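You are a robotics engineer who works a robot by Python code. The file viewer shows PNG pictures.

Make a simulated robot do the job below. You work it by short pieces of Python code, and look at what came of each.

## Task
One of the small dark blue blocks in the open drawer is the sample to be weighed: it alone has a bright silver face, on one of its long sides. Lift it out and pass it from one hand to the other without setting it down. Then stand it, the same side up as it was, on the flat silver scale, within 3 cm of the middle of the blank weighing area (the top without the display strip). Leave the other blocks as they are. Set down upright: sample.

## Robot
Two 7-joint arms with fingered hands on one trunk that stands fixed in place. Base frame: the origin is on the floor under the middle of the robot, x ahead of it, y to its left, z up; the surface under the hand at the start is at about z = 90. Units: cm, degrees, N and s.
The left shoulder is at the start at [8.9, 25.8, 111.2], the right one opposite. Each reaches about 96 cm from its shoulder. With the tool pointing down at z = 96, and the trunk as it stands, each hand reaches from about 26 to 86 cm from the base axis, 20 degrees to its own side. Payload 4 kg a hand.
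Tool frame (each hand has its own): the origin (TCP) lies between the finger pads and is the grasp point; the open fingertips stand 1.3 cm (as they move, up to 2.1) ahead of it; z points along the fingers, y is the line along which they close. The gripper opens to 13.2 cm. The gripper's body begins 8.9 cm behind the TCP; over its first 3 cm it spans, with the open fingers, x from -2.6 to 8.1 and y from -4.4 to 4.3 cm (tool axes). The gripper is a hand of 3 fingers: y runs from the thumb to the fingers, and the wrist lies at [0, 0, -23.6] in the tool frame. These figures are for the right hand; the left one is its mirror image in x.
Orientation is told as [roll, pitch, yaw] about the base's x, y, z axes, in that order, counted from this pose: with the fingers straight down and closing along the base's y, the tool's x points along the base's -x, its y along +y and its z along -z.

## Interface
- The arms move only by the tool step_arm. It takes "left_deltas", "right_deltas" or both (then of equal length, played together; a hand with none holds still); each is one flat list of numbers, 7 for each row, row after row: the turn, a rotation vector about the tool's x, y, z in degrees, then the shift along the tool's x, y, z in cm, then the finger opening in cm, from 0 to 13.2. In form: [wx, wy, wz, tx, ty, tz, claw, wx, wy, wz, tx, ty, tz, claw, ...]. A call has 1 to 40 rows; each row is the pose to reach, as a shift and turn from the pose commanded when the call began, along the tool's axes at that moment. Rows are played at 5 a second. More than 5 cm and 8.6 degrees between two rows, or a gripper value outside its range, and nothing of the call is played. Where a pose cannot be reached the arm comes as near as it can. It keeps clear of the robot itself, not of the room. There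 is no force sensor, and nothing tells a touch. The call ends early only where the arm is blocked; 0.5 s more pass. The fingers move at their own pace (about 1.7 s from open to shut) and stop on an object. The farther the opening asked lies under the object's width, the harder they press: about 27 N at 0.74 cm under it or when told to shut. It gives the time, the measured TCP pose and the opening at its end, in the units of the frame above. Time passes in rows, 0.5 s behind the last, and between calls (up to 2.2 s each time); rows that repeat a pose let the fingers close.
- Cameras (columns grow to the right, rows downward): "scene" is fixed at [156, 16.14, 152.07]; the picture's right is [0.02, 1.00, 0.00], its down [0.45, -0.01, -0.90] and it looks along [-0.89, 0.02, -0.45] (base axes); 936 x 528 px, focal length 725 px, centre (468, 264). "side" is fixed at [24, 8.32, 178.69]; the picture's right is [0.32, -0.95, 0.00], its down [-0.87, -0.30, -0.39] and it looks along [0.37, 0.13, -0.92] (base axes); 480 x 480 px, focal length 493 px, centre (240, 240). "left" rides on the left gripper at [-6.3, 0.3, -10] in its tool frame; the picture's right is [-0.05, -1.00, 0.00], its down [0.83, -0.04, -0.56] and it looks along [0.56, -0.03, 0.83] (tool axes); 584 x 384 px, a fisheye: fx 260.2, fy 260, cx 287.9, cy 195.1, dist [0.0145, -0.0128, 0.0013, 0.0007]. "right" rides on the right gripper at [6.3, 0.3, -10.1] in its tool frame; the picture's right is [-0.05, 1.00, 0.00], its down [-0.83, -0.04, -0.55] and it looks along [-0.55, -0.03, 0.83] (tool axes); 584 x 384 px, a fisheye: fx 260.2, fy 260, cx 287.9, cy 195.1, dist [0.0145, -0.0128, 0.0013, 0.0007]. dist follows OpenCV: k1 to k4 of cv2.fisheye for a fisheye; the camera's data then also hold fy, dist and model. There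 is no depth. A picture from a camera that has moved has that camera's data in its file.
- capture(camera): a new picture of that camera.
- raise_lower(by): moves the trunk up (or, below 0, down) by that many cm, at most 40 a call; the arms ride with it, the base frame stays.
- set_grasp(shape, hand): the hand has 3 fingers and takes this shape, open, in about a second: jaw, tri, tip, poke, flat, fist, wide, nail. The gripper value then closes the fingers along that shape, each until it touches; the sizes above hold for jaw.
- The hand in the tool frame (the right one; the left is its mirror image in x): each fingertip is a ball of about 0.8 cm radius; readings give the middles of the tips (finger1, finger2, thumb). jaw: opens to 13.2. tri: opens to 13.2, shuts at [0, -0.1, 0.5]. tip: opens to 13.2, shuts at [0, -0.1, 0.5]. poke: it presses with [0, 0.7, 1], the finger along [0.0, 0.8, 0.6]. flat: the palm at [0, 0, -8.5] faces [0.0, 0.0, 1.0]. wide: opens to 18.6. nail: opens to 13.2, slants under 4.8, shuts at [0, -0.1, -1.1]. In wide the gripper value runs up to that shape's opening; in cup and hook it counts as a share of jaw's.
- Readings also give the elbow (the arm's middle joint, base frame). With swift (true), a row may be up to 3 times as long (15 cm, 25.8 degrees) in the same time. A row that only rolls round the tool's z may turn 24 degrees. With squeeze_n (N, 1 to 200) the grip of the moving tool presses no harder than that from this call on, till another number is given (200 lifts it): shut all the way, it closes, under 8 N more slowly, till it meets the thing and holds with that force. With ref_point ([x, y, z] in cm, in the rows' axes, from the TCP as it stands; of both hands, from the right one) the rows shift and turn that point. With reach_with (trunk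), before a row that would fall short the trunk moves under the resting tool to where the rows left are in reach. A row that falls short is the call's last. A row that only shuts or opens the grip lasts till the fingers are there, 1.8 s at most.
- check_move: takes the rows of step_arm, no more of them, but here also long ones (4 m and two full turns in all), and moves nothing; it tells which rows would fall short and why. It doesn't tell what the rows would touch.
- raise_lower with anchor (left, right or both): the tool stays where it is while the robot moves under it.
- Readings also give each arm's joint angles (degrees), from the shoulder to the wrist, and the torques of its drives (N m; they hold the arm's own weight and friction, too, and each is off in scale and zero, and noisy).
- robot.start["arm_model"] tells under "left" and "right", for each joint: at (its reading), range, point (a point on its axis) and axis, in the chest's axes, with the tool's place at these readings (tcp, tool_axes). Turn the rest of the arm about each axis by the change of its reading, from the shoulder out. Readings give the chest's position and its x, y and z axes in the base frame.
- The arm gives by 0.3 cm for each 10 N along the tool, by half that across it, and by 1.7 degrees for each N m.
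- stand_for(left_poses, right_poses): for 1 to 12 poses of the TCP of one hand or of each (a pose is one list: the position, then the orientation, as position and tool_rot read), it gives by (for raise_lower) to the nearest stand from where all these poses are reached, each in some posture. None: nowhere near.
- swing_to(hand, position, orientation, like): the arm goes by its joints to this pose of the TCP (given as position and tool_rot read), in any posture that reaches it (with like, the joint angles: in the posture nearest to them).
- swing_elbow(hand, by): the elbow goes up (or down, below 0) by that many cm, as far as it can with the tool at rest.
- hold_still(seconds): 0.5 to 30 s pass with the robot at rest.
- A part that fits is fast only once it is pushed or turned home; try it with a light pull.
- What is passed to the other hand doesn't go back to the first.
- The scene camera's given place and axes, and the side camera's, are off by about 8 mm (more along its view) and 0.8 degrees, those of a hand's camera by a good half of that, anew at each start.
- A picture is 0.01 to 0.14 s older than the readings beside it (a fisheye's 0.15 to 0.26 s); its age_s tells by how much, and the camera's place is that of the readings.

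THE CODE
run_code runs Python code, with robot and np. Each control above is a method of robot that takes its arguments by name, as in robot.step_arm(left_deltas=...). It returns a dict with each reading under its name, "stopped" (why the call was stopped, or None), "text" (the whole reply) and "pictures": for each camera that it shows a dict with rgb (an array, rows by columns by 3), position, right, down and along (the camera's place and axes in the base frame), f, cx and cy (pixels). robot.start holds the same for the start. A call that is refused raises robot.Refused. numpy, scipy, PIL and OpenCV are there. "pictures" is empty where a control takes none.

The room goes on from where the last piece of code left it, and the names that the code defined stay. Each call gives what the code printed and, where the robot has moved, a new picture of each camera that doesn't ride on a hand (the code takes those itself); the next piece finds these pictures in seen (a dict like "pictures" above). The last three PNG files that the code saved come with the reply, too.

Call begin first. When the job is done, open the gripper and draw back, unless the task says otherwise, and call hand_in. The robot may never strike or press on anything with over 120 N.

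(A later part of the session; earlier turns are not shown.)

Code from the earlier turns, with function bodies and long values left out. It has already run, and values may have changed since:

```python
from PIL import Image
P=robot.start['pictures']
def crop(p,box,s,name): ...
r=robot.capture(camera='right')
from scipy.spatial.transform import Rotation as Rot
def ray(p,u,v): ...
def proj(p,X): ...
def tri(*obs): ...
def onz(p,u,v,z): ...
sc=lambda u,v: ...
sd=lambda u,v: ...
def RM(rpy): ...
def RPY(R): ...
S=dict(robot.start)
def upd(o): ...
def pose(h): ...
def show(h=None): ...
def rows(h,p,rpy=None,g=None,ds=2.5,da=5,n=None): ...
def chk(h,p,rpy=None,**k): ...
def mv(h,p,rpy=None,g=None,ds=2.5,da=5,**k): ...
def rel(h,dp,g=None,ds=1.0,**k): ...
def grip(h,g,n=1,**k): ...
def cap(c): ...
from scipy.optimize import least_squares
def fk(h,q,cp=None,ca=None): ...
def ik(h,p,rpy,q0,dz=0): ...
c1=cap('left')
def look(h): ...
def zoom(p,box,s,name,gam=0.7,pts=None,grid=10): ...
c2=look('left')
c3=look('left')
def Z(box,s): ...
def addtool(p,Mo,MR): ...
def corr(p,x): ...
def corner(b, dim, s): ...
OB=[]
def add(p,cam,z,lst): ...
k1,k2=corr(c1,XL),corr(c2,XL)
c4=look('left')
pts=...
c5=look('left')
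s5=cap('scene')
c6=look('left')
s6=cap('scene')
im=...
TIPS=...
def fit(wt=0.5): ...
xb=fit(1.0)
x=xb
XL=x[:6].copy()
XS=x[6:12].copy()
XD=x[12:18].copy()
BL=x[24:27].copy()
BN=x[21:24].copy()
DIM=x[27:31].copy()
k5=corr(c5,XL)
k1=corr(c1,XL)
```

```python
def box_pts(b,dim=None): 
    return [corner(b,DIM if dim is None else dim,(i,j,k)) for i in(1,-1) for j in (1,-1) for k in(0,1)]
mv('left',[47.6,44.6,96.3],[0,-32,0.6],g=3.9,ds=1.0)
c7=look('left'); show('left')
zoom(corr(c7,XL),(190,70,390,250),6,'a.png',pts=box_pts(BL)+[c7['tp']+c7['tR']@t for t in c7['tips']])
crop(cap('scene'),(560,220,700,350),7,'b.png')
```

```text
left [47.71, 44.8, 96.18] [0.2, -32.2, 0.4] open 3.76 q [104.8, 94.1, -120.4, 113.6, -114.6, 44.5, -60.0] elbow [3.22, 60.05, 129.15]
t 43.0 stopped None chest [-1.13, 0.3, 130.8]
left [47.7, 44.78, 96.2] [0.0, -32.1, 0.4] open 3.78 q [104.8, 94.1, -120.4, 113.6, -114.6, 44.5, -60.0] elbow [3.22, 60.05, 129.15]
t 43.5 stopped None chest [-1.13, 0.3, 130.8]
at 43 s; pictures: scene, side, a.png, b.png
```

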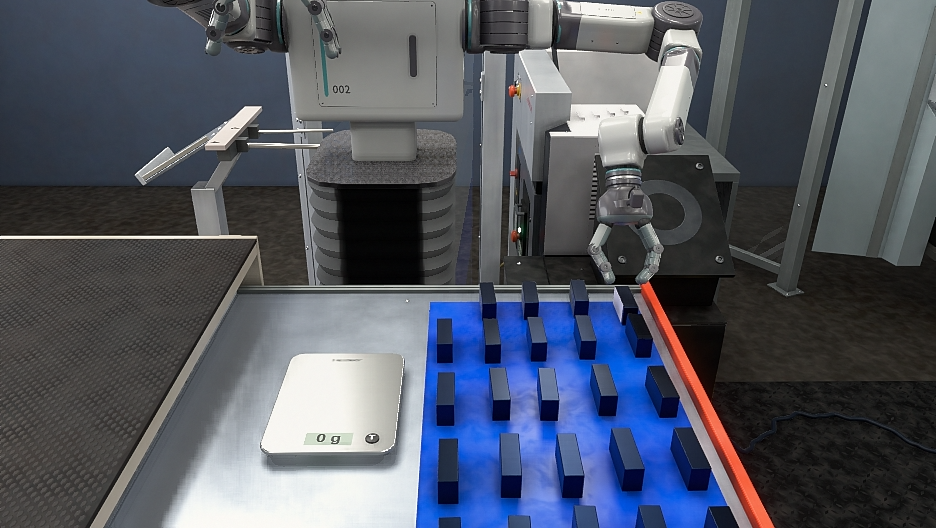

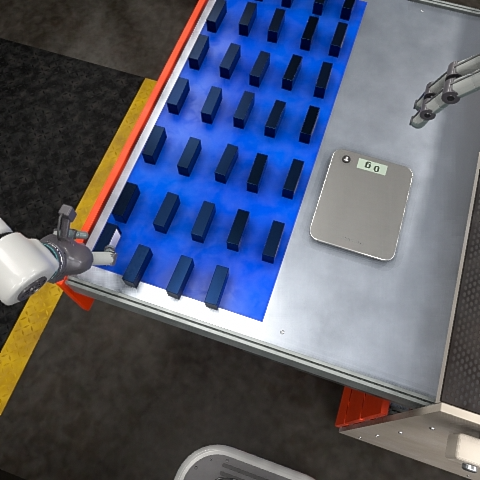

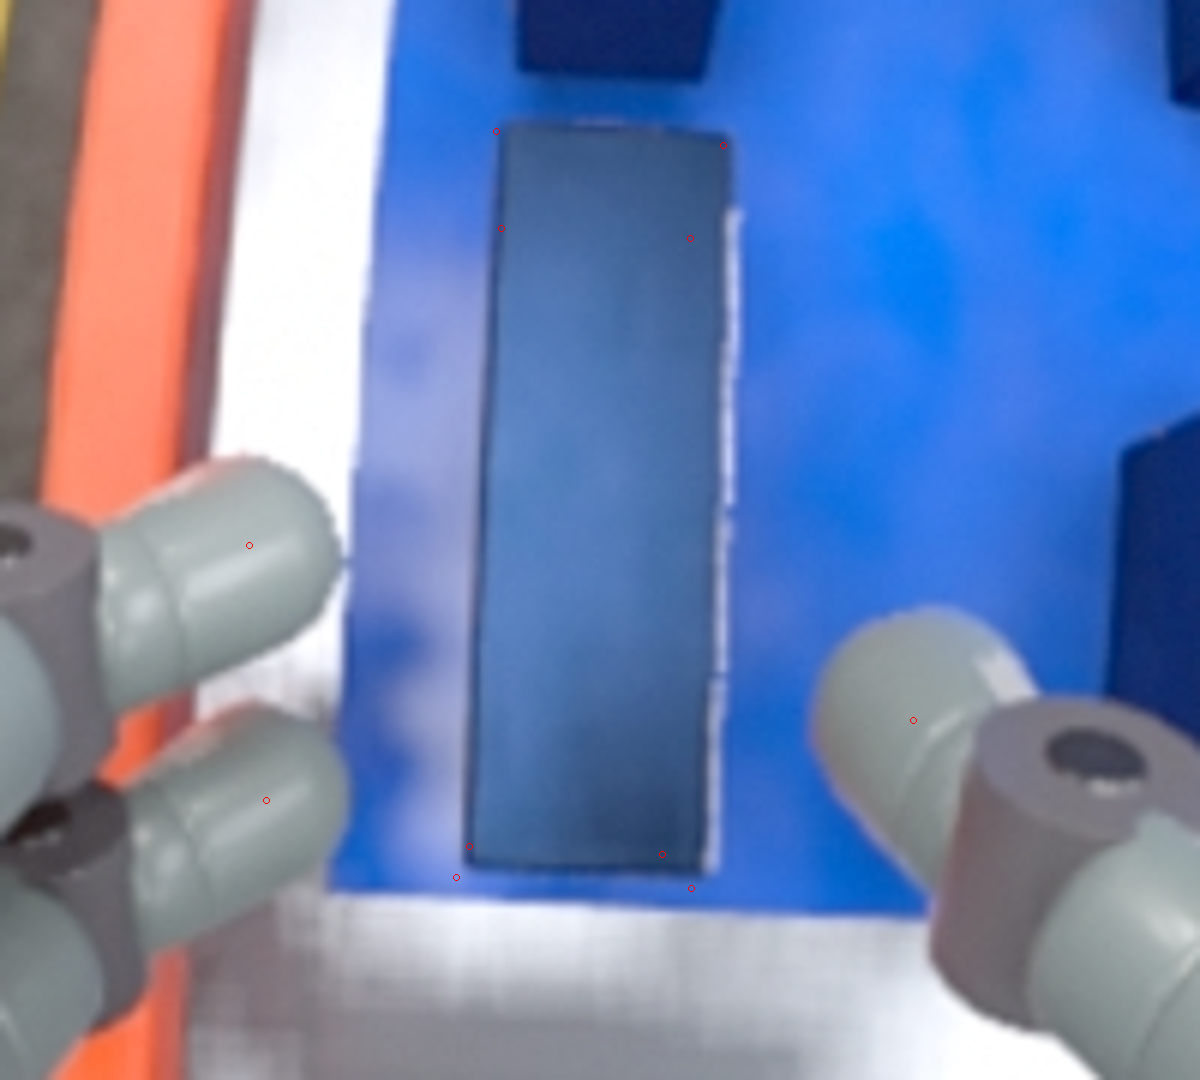

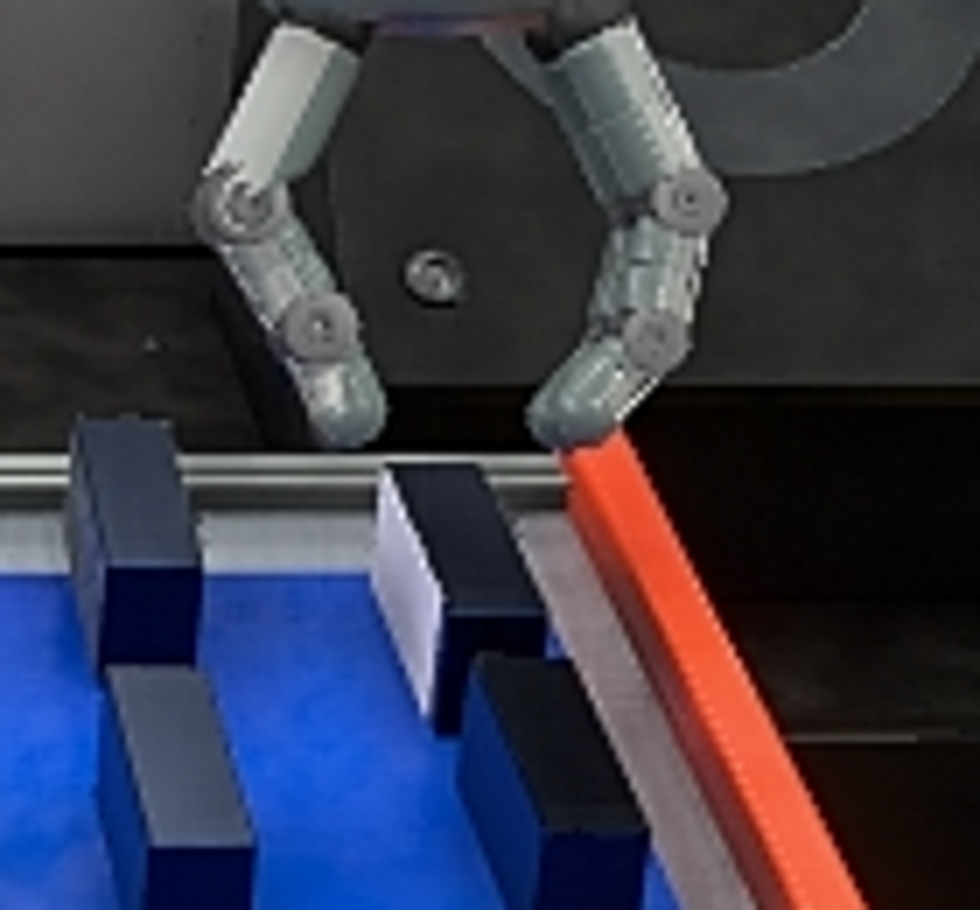

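```python
mv('left',[47.85,44.55,92.7],[0,-32,0.6],ds=0.6)
c8=look('left'); show('left')
zoom(corr(c8,XL),(190,50,390,250),5,'a.png',pts=box_pts(BL)+[c8['tp']+c8['tR']@t for t in c8['tips']])
crop(cap('scene'),(560,240,700,350),7,'b.png')
```

```text
left [47.86, 44.39, 92.91] [0.1, -32.1, 0.8] open 3.78 q [101.5, 90.4, -122.3, 111.4, -118.6, 40.1, -54.4] elbow [5.26, 60.07, 129.4]
t 45.0 stopped None chest [-1.1, 0.29, 130.8]
left [47.83, 44.39, 92.92] [0.1, -32.1, 0.8] open 3.78 q [101.5, 90.4, -122.3, 111.4, -118.6, 40.1, -54.4] elbow [5.26, 60.07, 129.4]
t 45.5 stopped None chest [-1.12, 0.29, 130.8]
at 46 s; pictures: scene, side, a.png, b.png
```

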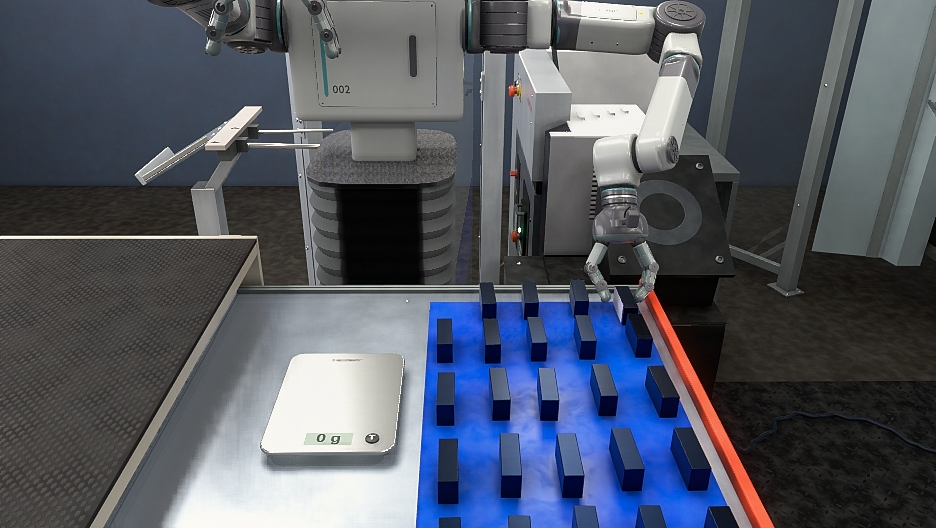

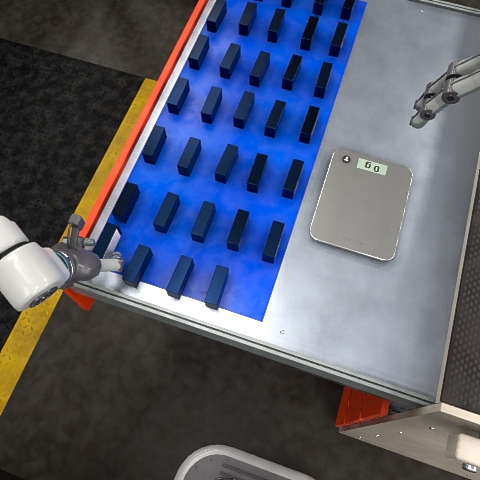

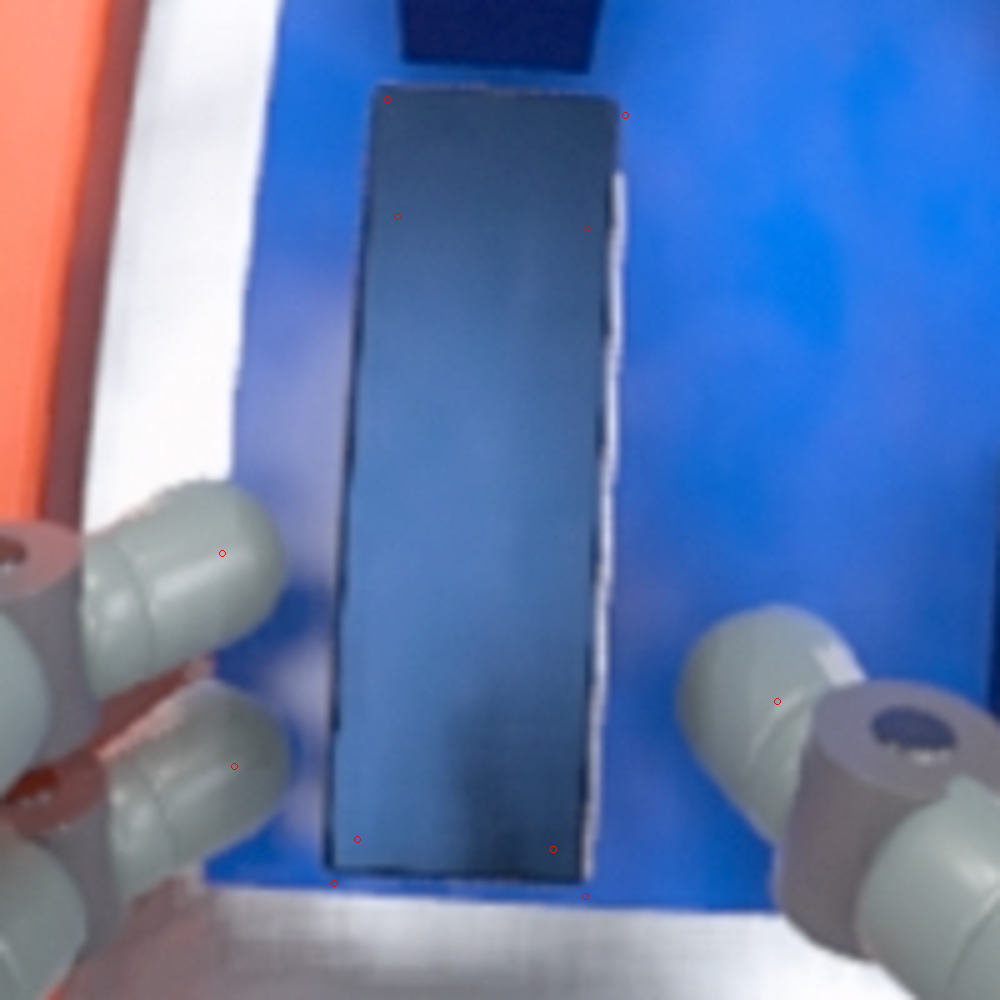

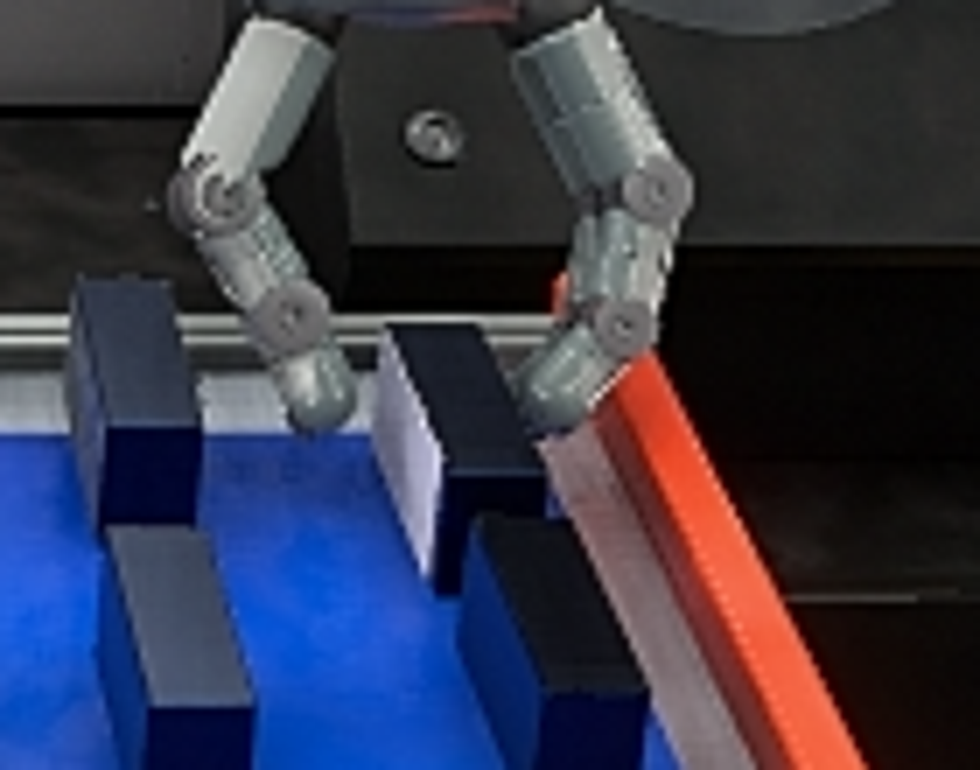

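```python
rel('left',[-0.05,0.15,-0.3])
grip('left',2.9)
grip('left',0,n=3,squeeze_n=20)
c9=look('left'); GP=pose('left')
zoom(corr(c9,XL),(190,50,390,250),5,'a.png',pts=box_pts(BL)+[c9['tp']+c9['tR']@t for t in c9['tips']])
rel('left',[0,0,2.0],ds=0.5)
c10=look('left'); show('left'); print(c10['tips'])
zoom(c10,(190,50,390,250),5,'b.png')
crop(cap('scene'),(560,220,700,350),7,'c.png')
```

```text
left [47.72, 44.67, 92.47] [0.1, -32.1, 0.8] open 3.78 q [101.1, 90.3, -122.5, 111.1, -118.8, 39.5, -54.4] elbow [5.01, 59.55, 129.39]
t 46.1 stopped None chest [-1.12, 0.3, 130.8]
left [47.71, 44.67, 92.48] [0.1, -32.1, 0.8] open 2.78 q [101.1, 90.3, -122.5, 111.1, -118.8, 39.5, -54.4] elbow [5.01, 59.55, 129.39]
t 47.4 stopped None chest [-1.12, 0.3, 130.8]
[[-1.14, 2.35, 0.54], [1.1, 2.32, 0.57], [0.0, -2.56, 0.53]]
left [47.72, 44.68, 92.44] [0.0, -31.9, 0.8] open 2.07 q [101.1, 90.3, -122.5, 111.1, -118.8, 39.5, -54.3] elbow [5.01, 59.55, 129.39]
t 48.8 stopped None chest [-1.11, 0.31, 130.8]
[[-1.19, 1.82, 0.52], [1.22, 1.8, 0.54], [-0.04, -1.7, 0.3]]
left [47.85, 44.63, 94.6] [0.0, -31.9, 0.9] open 2.07 q [102.0, 92.2, -120.3, 112.5, -116.6, 42.4, -56.9] elbow [4.1, 59.83, 129.35]
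t 50.4 stopped None chest [-1.11, 0.31, 130.8]
left [47.87, 44.63, 94.58] [0.0, -31.9, 0.8] open 2.07 q [102.0, 92.1, -120.3, 112.5, -116.6, 42.3, -56.9] elbow [4.43, 60.1, 129.46]
t 50.9 stopped None chest [-1.11, 0.31, 130.8]
[[-1.19  1.82  0.52]
 [ 1.22  1.8   0.54]
 [-0.04 -1.7   0.3 ]]
at 51 s; pictures: scene, side, a.png, b.png, c.png
```

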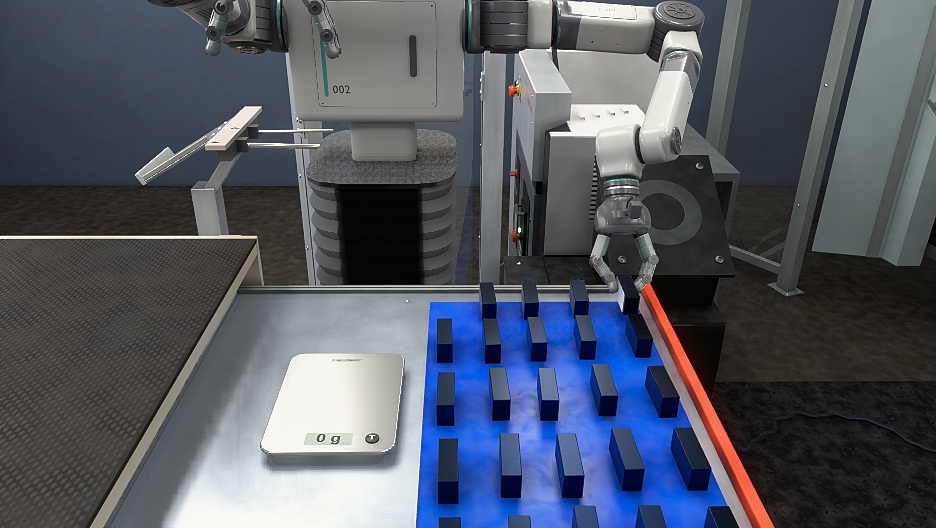

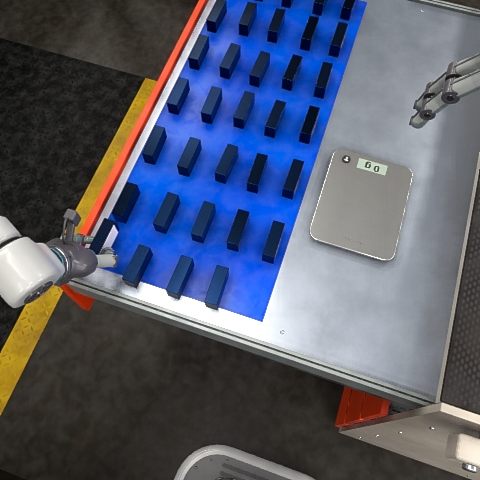

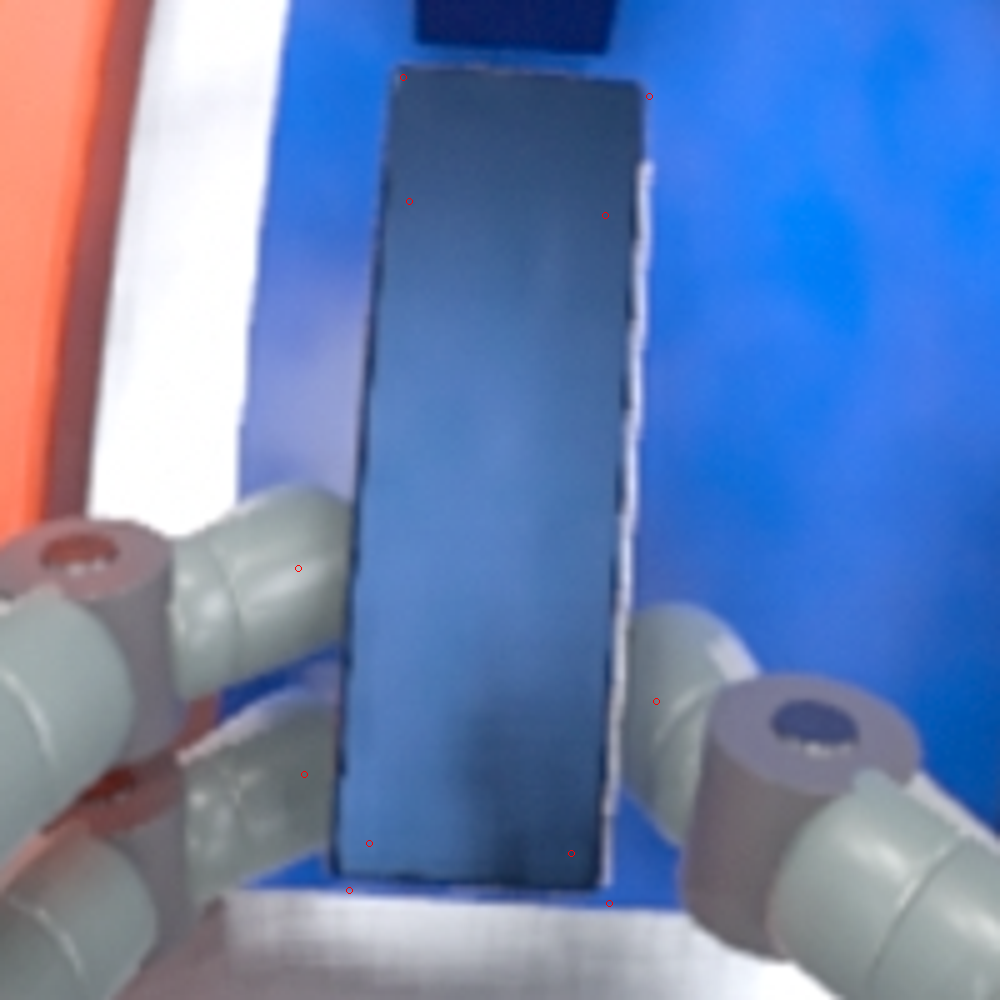

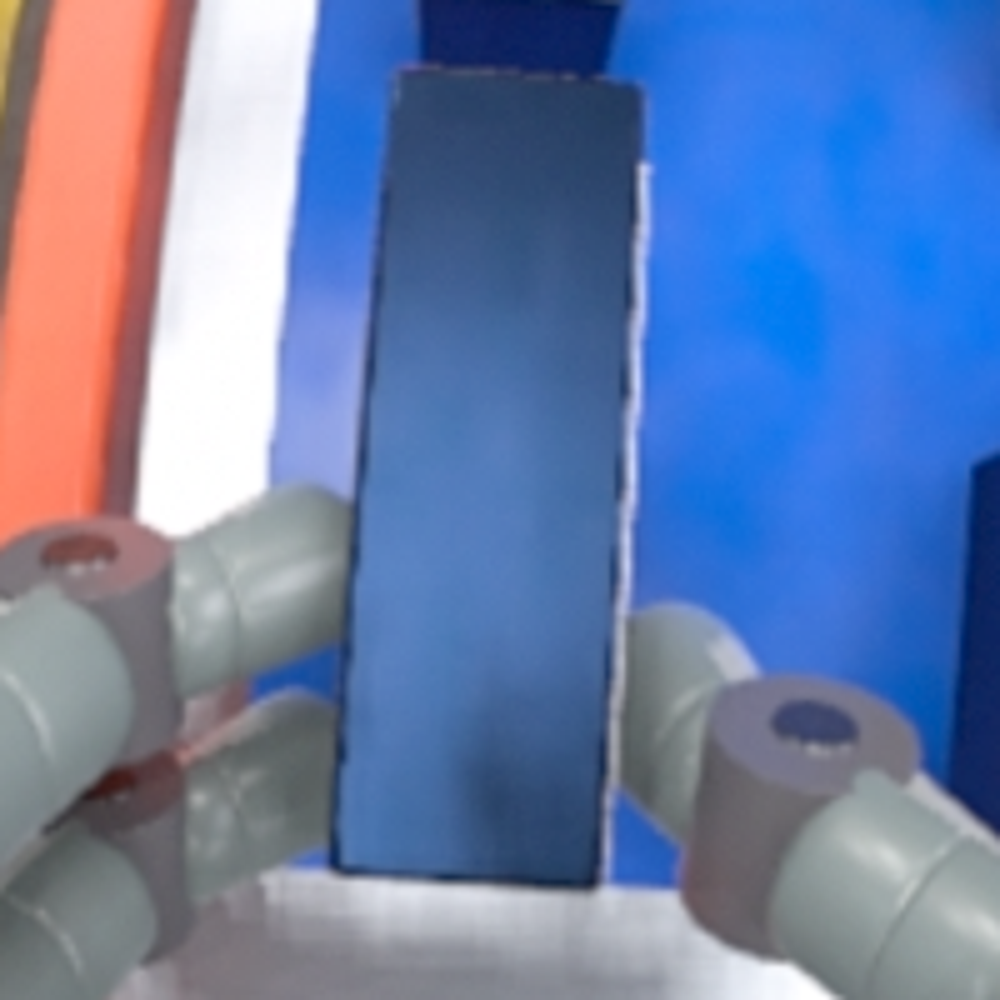

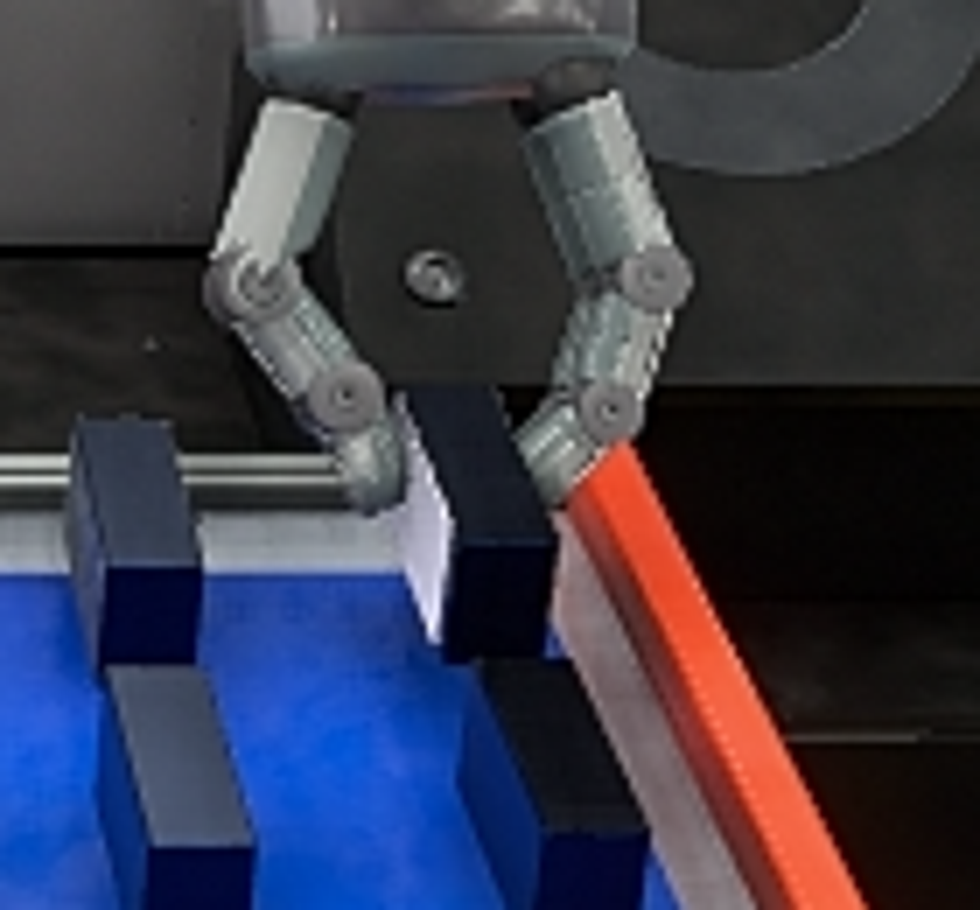

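```python
Bc=np.array([49.98,44.72,90.29+1.66]); BR=Rot.from_euler('z',0.35,degrees=True).as_matrix()
BLo=GP[1].T@(Bc-GP[0]); BLR=GP[1].T@BR; print(BLo,BLR)
rel('left',[0,0,11],ds=1.5)
q=S['left_joint angles']
for p,o in [([50,30,106],[0,-32,-35]),([52,15,106],[0,-32,-70]),([53,3,105],[0,-32,-90])]:
    q,e,el=ik('left',p,o,q); print(q.round(),e,el)
chk('left',[53,3,105],[0,-32,-90])
chk('right',[55,-12,114],[0,-32,90])
```

```text
[-1.66  0.02  1.61] [[-0.85 -0.01 -0.53]
 [-0.01  1.    0.  ]
 [ 0.53  0.   -0.85]]
left [47.81, 44.66, 105.64] [0.0, -31.9, 0.8] open 2.07 q [106.4, 97.8, -107.7, 117.5, -106.7, 57.6, -64.9] elbow [1.05, 59.88, 129.71]
t 52.9 stopped None chest [-1.13, 0.3, 130.8]
[ 61.  82. -64. 114. -93.  55. -95.] 6.046312927634645e-05 [  9.54  59.16 127.8 ]
[  71.   59.  -73.  101.  -84.   63. -123.] 0.00016876625887736165 [ 21.5   53.37 124.1 ]
[  74.   38.  -75.   87.  -82.   69. -137.] 0.0003584698680474392 [ 29.6   44.55 122.15]
every row is in reach
left fingertips at the last pose, as now bent (base frame): [[54.8, 1.6, 105.1], [54.8, 3.6, 103.9], [51.3, 2.7, 104.7]]
every row is in reach
right fingertips at the last pose, as now bent (base frame): [[47.7, -12.7, 112.8], [47.6, -10.6, 114.1], [62.6, -11.7, 113.6]]
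at 53 s; pictures: scene, side
```

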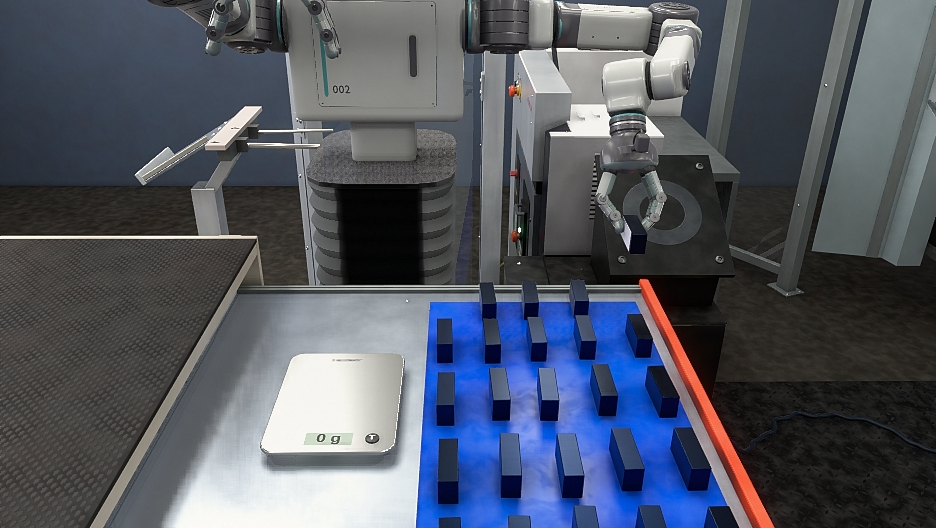

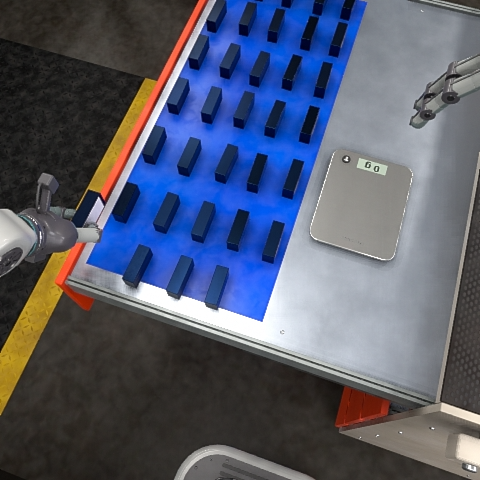

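```python
mv('right',[66,2,110],[0,10,90],g=13.2)
r1=look('right')
mv('right',[70,-2,103],[0,-15,90])
r2=look('right')
mv('right',[53,-10,111],[0,-32,90],g=4.5)
r3=look('right')
crop(r1,(0,0,584,384),2,'a.png'); crop(r2,(0,0,584,384),2,'b.png'); crop(P['side'],(295,135,430,275),7,'c.png')
```

```text
right [66.09, 2.18, 110.02] [-0.1, 9.6, 89.9] open 13.21 q [96.6, -7.5, -94.9, 45.8, 90.9, -96.4, -127.1] elbow [35.81, -18.3, 133.03]
t 57.6 stopped None chest [-1.17, 0.28, 131.09]
right [69.98, -2.02, 102.86] [-0.2, -14.6, 89.8] open 13.21 q [88.4, 8.3, -88.6, 53.0, 96.7, -77.8, -136.5] elbow [36.35, -27.72, 128.64]
t 60.3 stopped None chest [-1.14, 0.19, 130.93]
right [52.94, -10.12, 111.22] [0.4, -32.2, 90.3] open 4.3 q [86.7, 51.1, -79.9, 111.2, 105.7, -69.1, -122.8] elbow [26.0, -50.26, 129.21]
t 63.1 stopped None chest [-1.2, 0.06, 130.99]
at 64 s; pictures: scene, side, a.png, b.png, c.png
```

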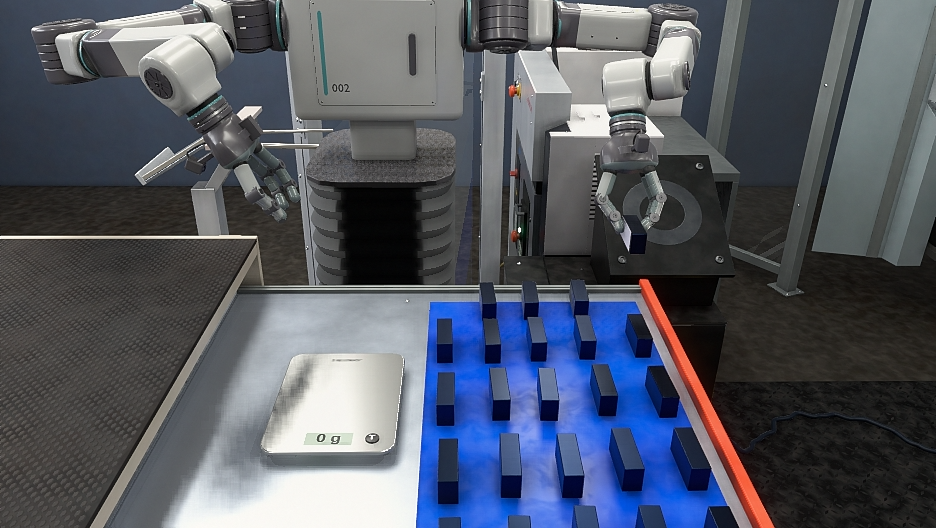

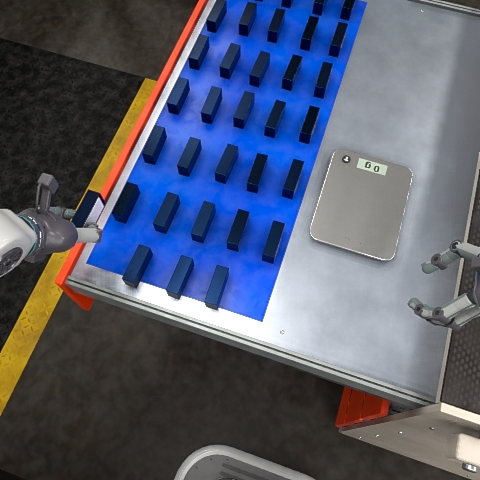

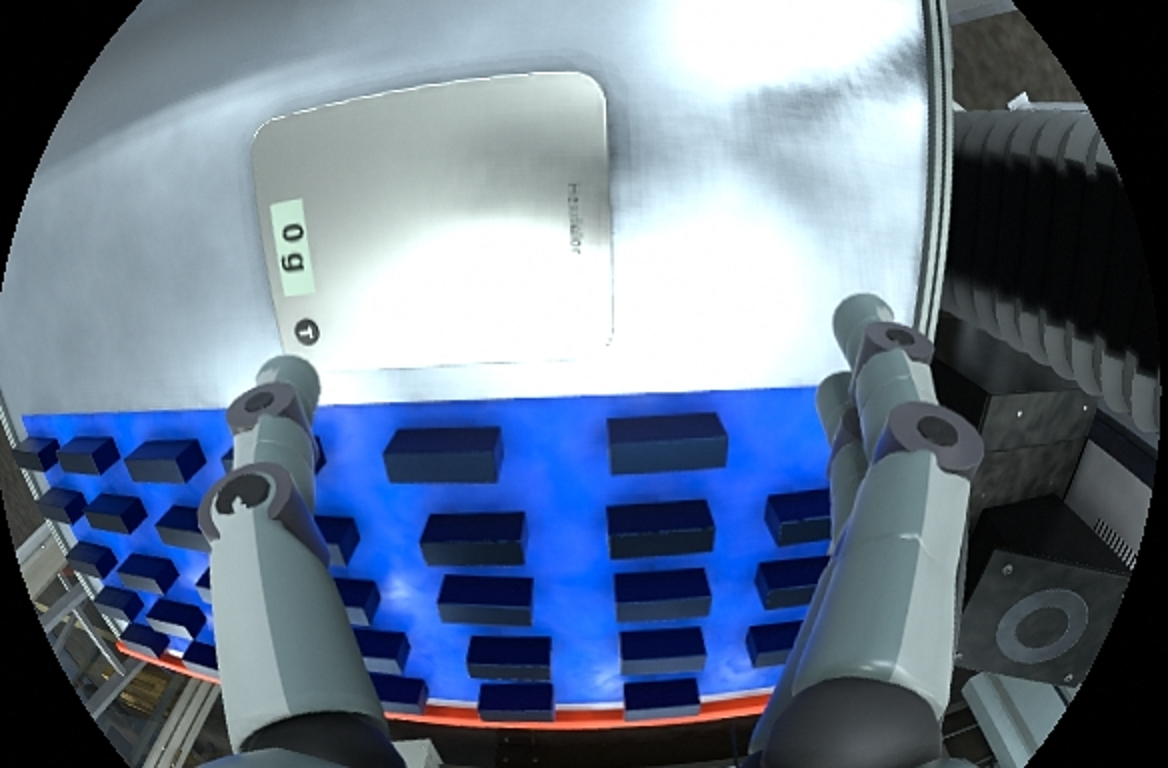

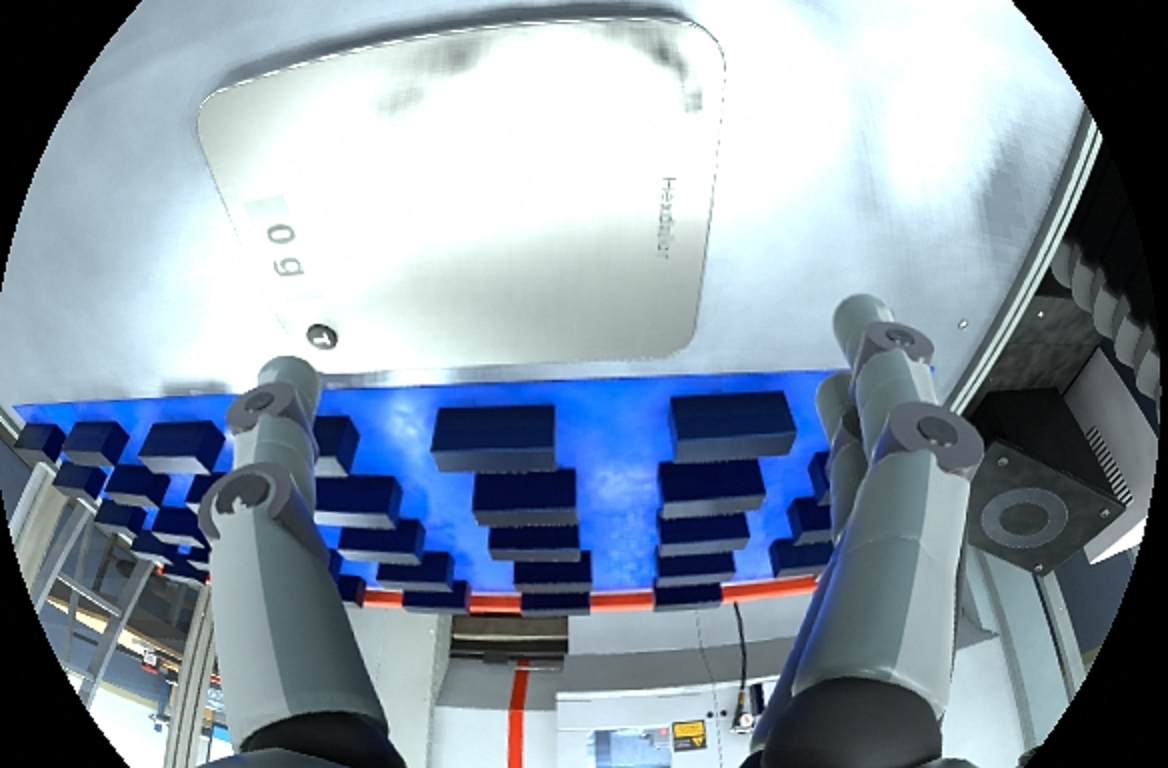

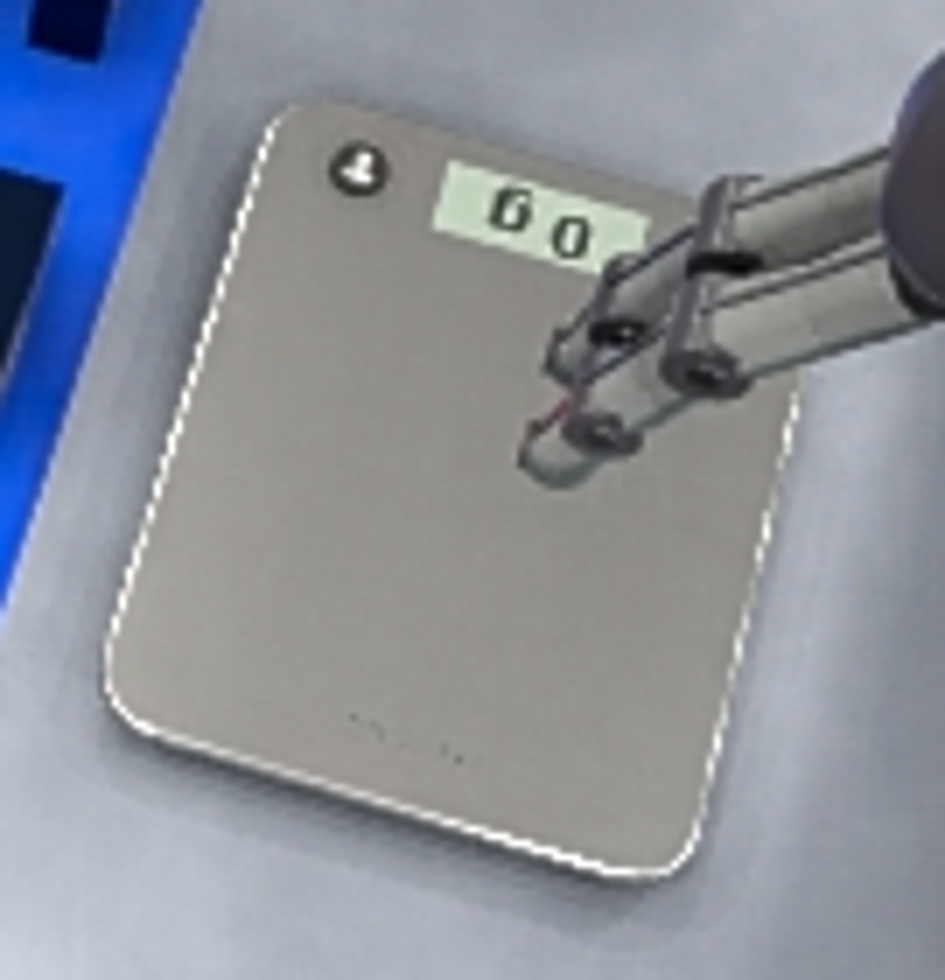

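```python
SC=corr(P['scene'],XS); SD=corr(P['side'],XD); r0=r['pictures']['right']
zs=Z((240,330),5); zd=Z((295,135),7); z2=Z((0,0),2); z0=Z((250,80),5)
for nm,a,b,c,d,e in [('T',(661,541),(359,168),(307,332),(322,336),(548,657)),('0',(405,541),(570,238),(293,233),(281,234),(370,660))]:
    print(nm,'fixed',tri((SC,*zs(*a)),(SD,*zd(*b))),'hand',tri((r1,*z2(*c)),(r2,*z2(*d)),(r0,*z0(*e))))
print('logo',tri((r1,*z2(574,184)),(r2,*z2(669,178))),tri((r1,*z2(575,254)),(r2,*z2(663,258))))
for z in (92.3,):
    print('scene edges',[onz(SC,*zs(*u),z) for u in [(550,116),(420,612),(175,365),(800,365),(331,516),(567,516),(316,576),(557,575)]])
    print('r1 edges',[onz(r1,*z2(*u),z) for u in [(610,215),(262,235),(430,86),(450,366),(302,199),(315,292),(270,204),(284,296)]])
    print('side edges',[onz(SD,*zd(*u),z) for u in [(380,805),(520,150),(185,400),(765,530)]])
mv('left',[52,22,106],[0,-32,-55],ds=2,da=4)
mv('left',[53,5,105],[0,-32,-90],ds=2,da=4)
c11=look('left'); r4=look('right')
crop(cap('scene'),(130,60,530,300),3,'a.png')
Image.fromarray(np.vstack([c11['rgb'],r4['rgb']])).resize((876,1152),Image.BICUBIC).save('b.png')
```

```text
T fixed (array([83.41,  5.4 , 91.46]), [0.06, 0.06]) hand (array([83.43,  5.2 , 92.51]), [0.23, 0.03, 0.25])
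0 fixed (array([83.15, -1.14, 91.25]), [0.04, 0.04]) hand (array([83.06, -1.13, 92.63]), [0.25, 0.07, 0.31])
logo (array([66.28, -1.73, 92.24]), [0.04, 0.04]) (array([66.38,  2.15, 92.24]), [0.01, 0.01])
scene edges [array([65.18,  0.24, 92.3 ]), array([87.04,  0.01, 92.3 ]), array([77.25, -8.18, 92.3 ]), array([77.23,  8.58, 92.3 ]), array([83.45, -2.83, 92.3 ]), array([83.45,  3.13, 92.3 ]), array([85.72, -2.78, 92.3 ]), array([85.69,  3.18, 92.3 ])]
r1 edges [array([64.37,  0.05, 92.3 ]), array([85.68, -1.11, 92.3 ]), array([73.71, -8.02, 92.3 ]), array([74.31,  8.4 , 92.3 ]), array([82.34, -2.81, 92.3 ]), array([82.45,  2.99, 92.3 ]), array([84.72, -2.93, 92.3 ]), array([84.82,  2.98, 92.3 ])]
side edges [array([63.22, -0.01, 92.3 ]), array([84.95,  0.99, 92.3 ]), array([73.68,  8.25, 92.3 ]), array([74.81, -8.34, 92.3 ])]
left [52.0, 21.87, 106.02] [0.2, -32.1, -55.1] open 2.07 q [104.4, 69.6, -112.5, 107.3, -76.8, 47.7, -114.3] elbow [17.07, 56.52, 132.72]
t 66.8 stopped None chest [-1.14, 0.12, 130.92]
left [53.24, 5.1, 104.99] [0.0, -32.1, -89.9] open 2.03 q [95.3, 42.4, -105.9, 90.1, -61.5, 54.2, -144.3] elbow [29.39, 46.33, 131.56]
t 69.6 stopped None chest [-1.13, 0.04, 130.91]
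at 71 s; pictures: scene, side, a.png, b.png
```

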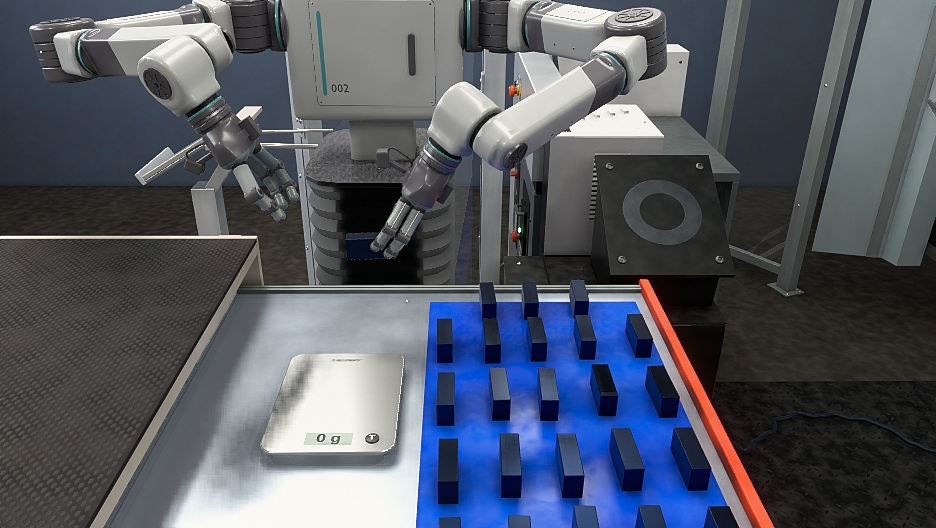

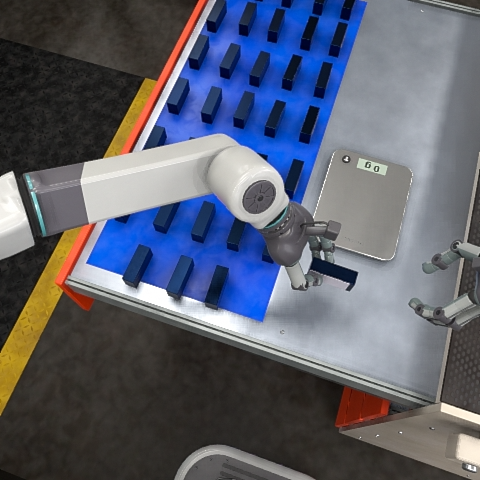

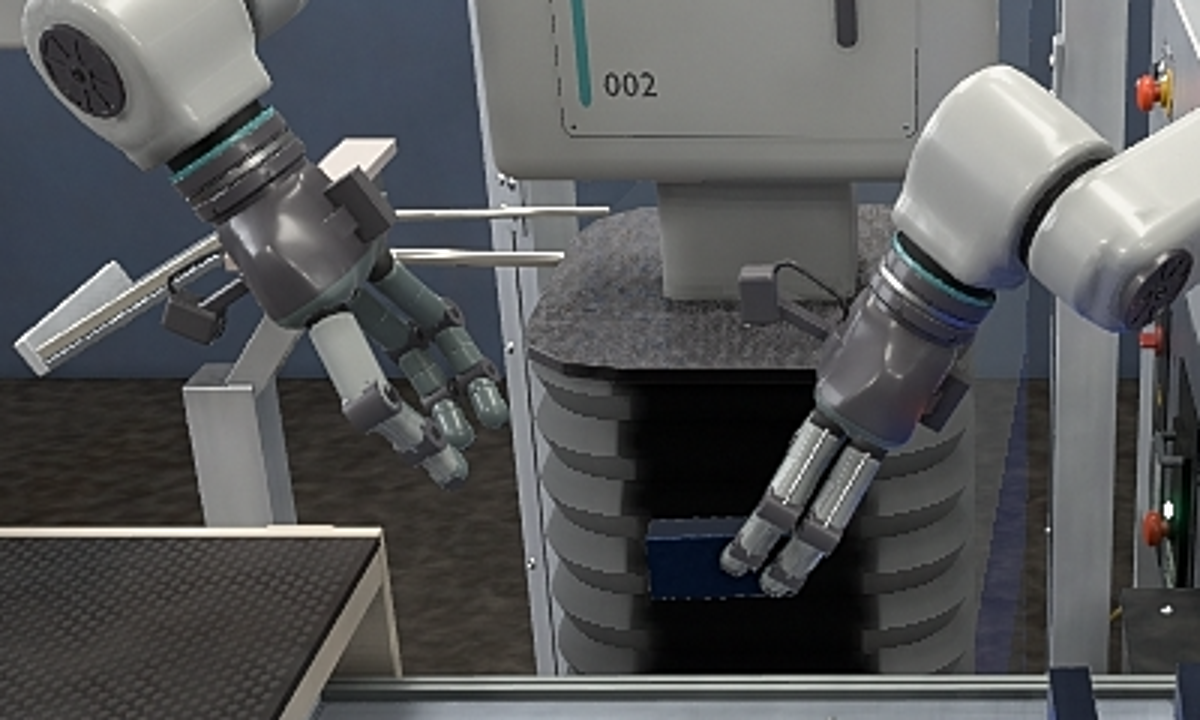

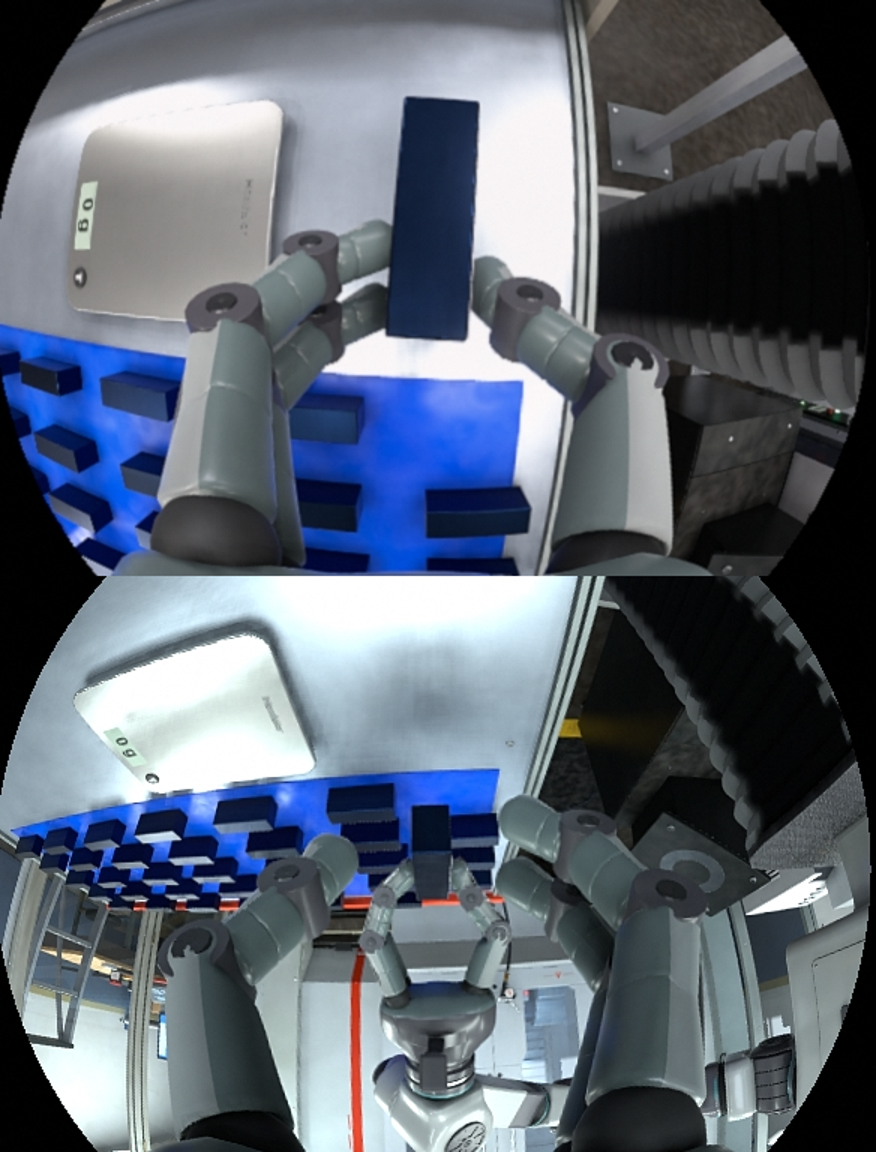

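```python
def blkL():
    p,R=pose('left'); return p+R@BLo,R@BLR
def corners(c,R): return [c+R@(np.array([i,j,k])*DIM[:3]/2) for i in(1,-1) for j in (1,-1) for k in(-1,1)]
c,Rb=blkL(); print(c,Rot.from_matrix(Rb).as_euler('xyz',degrees=True))
yawb=Rot.from_matrix(Rb).as_euler('xyz',degrees=True)[2]
RR=[0,-32,yawb+180]; Rr=RM(RR)
tip=c+Rb@np.array([1.85,-0.05,0.1]); TG=tip-0.45*Rr[:,2]; print('grasp',TG,RR)
chk('right',TG,RR)
mv('right',TG-4.5*Rr[:,2],RR,g=4.6,ds=1.5)
r5=look('right'); c12=look('left'); show()
c,Rb=blkL()
tipsR=[r5['tp']+r5['tR']@t for t in r5['tips']]; tipsL=[c12['tp']+c12['tR']@t for t in c12['tips']]
zoom(r5,(190,80,390,260),5,'a.png',pts=corners(c,Rb)+tipsR+tipsL)
zoom(corr(c12,XL),(170,0,410,240),4,'b.png',pts=corners(c,Rb)+tipsR+tipsL)
zoom(corr(cap('scene'),XS),(240,110,470,290),5,'c.png',pts=corners(c,Rb)+tipsR+tipsL)
```

```text
[ 53.24   2.84 104.51] [ -0.08  -0.2  -90.4 ]
grasp [ 53.18   0.75 105.  ] [0, -32, np.float64(89.59715359485577)]
every row is in reach
right fingertips at the last pose, as now bent (base frame): [[50.3, 0.1, 104.0], [50.3, 2.2, 105.3], [56.4, 1.0, 104.8]]
right [53.27, -1.58, 108.86] [0.1, -32.1, 89.5] open 4.5 q [87.3, 40.4, -84.3, 109.4, 99.1, -63.6, -113.4] elbow [30.18, -45.59, 128.28]
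t 72.2 stopped None chest [-0.98, 0.08, 130.8]
left [53.06, 5.18, 105.12] [-0.2, -32.1, -89.8] open 2.06 q [96.4, 42.3, -107.0, 90.2, -60.7, 54.0, -144.4] elbow [29.51, 46.5, 131.57]
right [53.2, -1.66, 109.05] [0.0, -32.2, 89.5] open 4.5 q [87.2, 40.5, -84.3, 109.4, 99.1, -63.5, -113.5] elbow [30.5, -45.18, 128.65]
t 73.2 stopped None chest [-0.99, 0.03, 130.8]
at 73 s; pictures: scene, side, a.png, b.png, c.png
```

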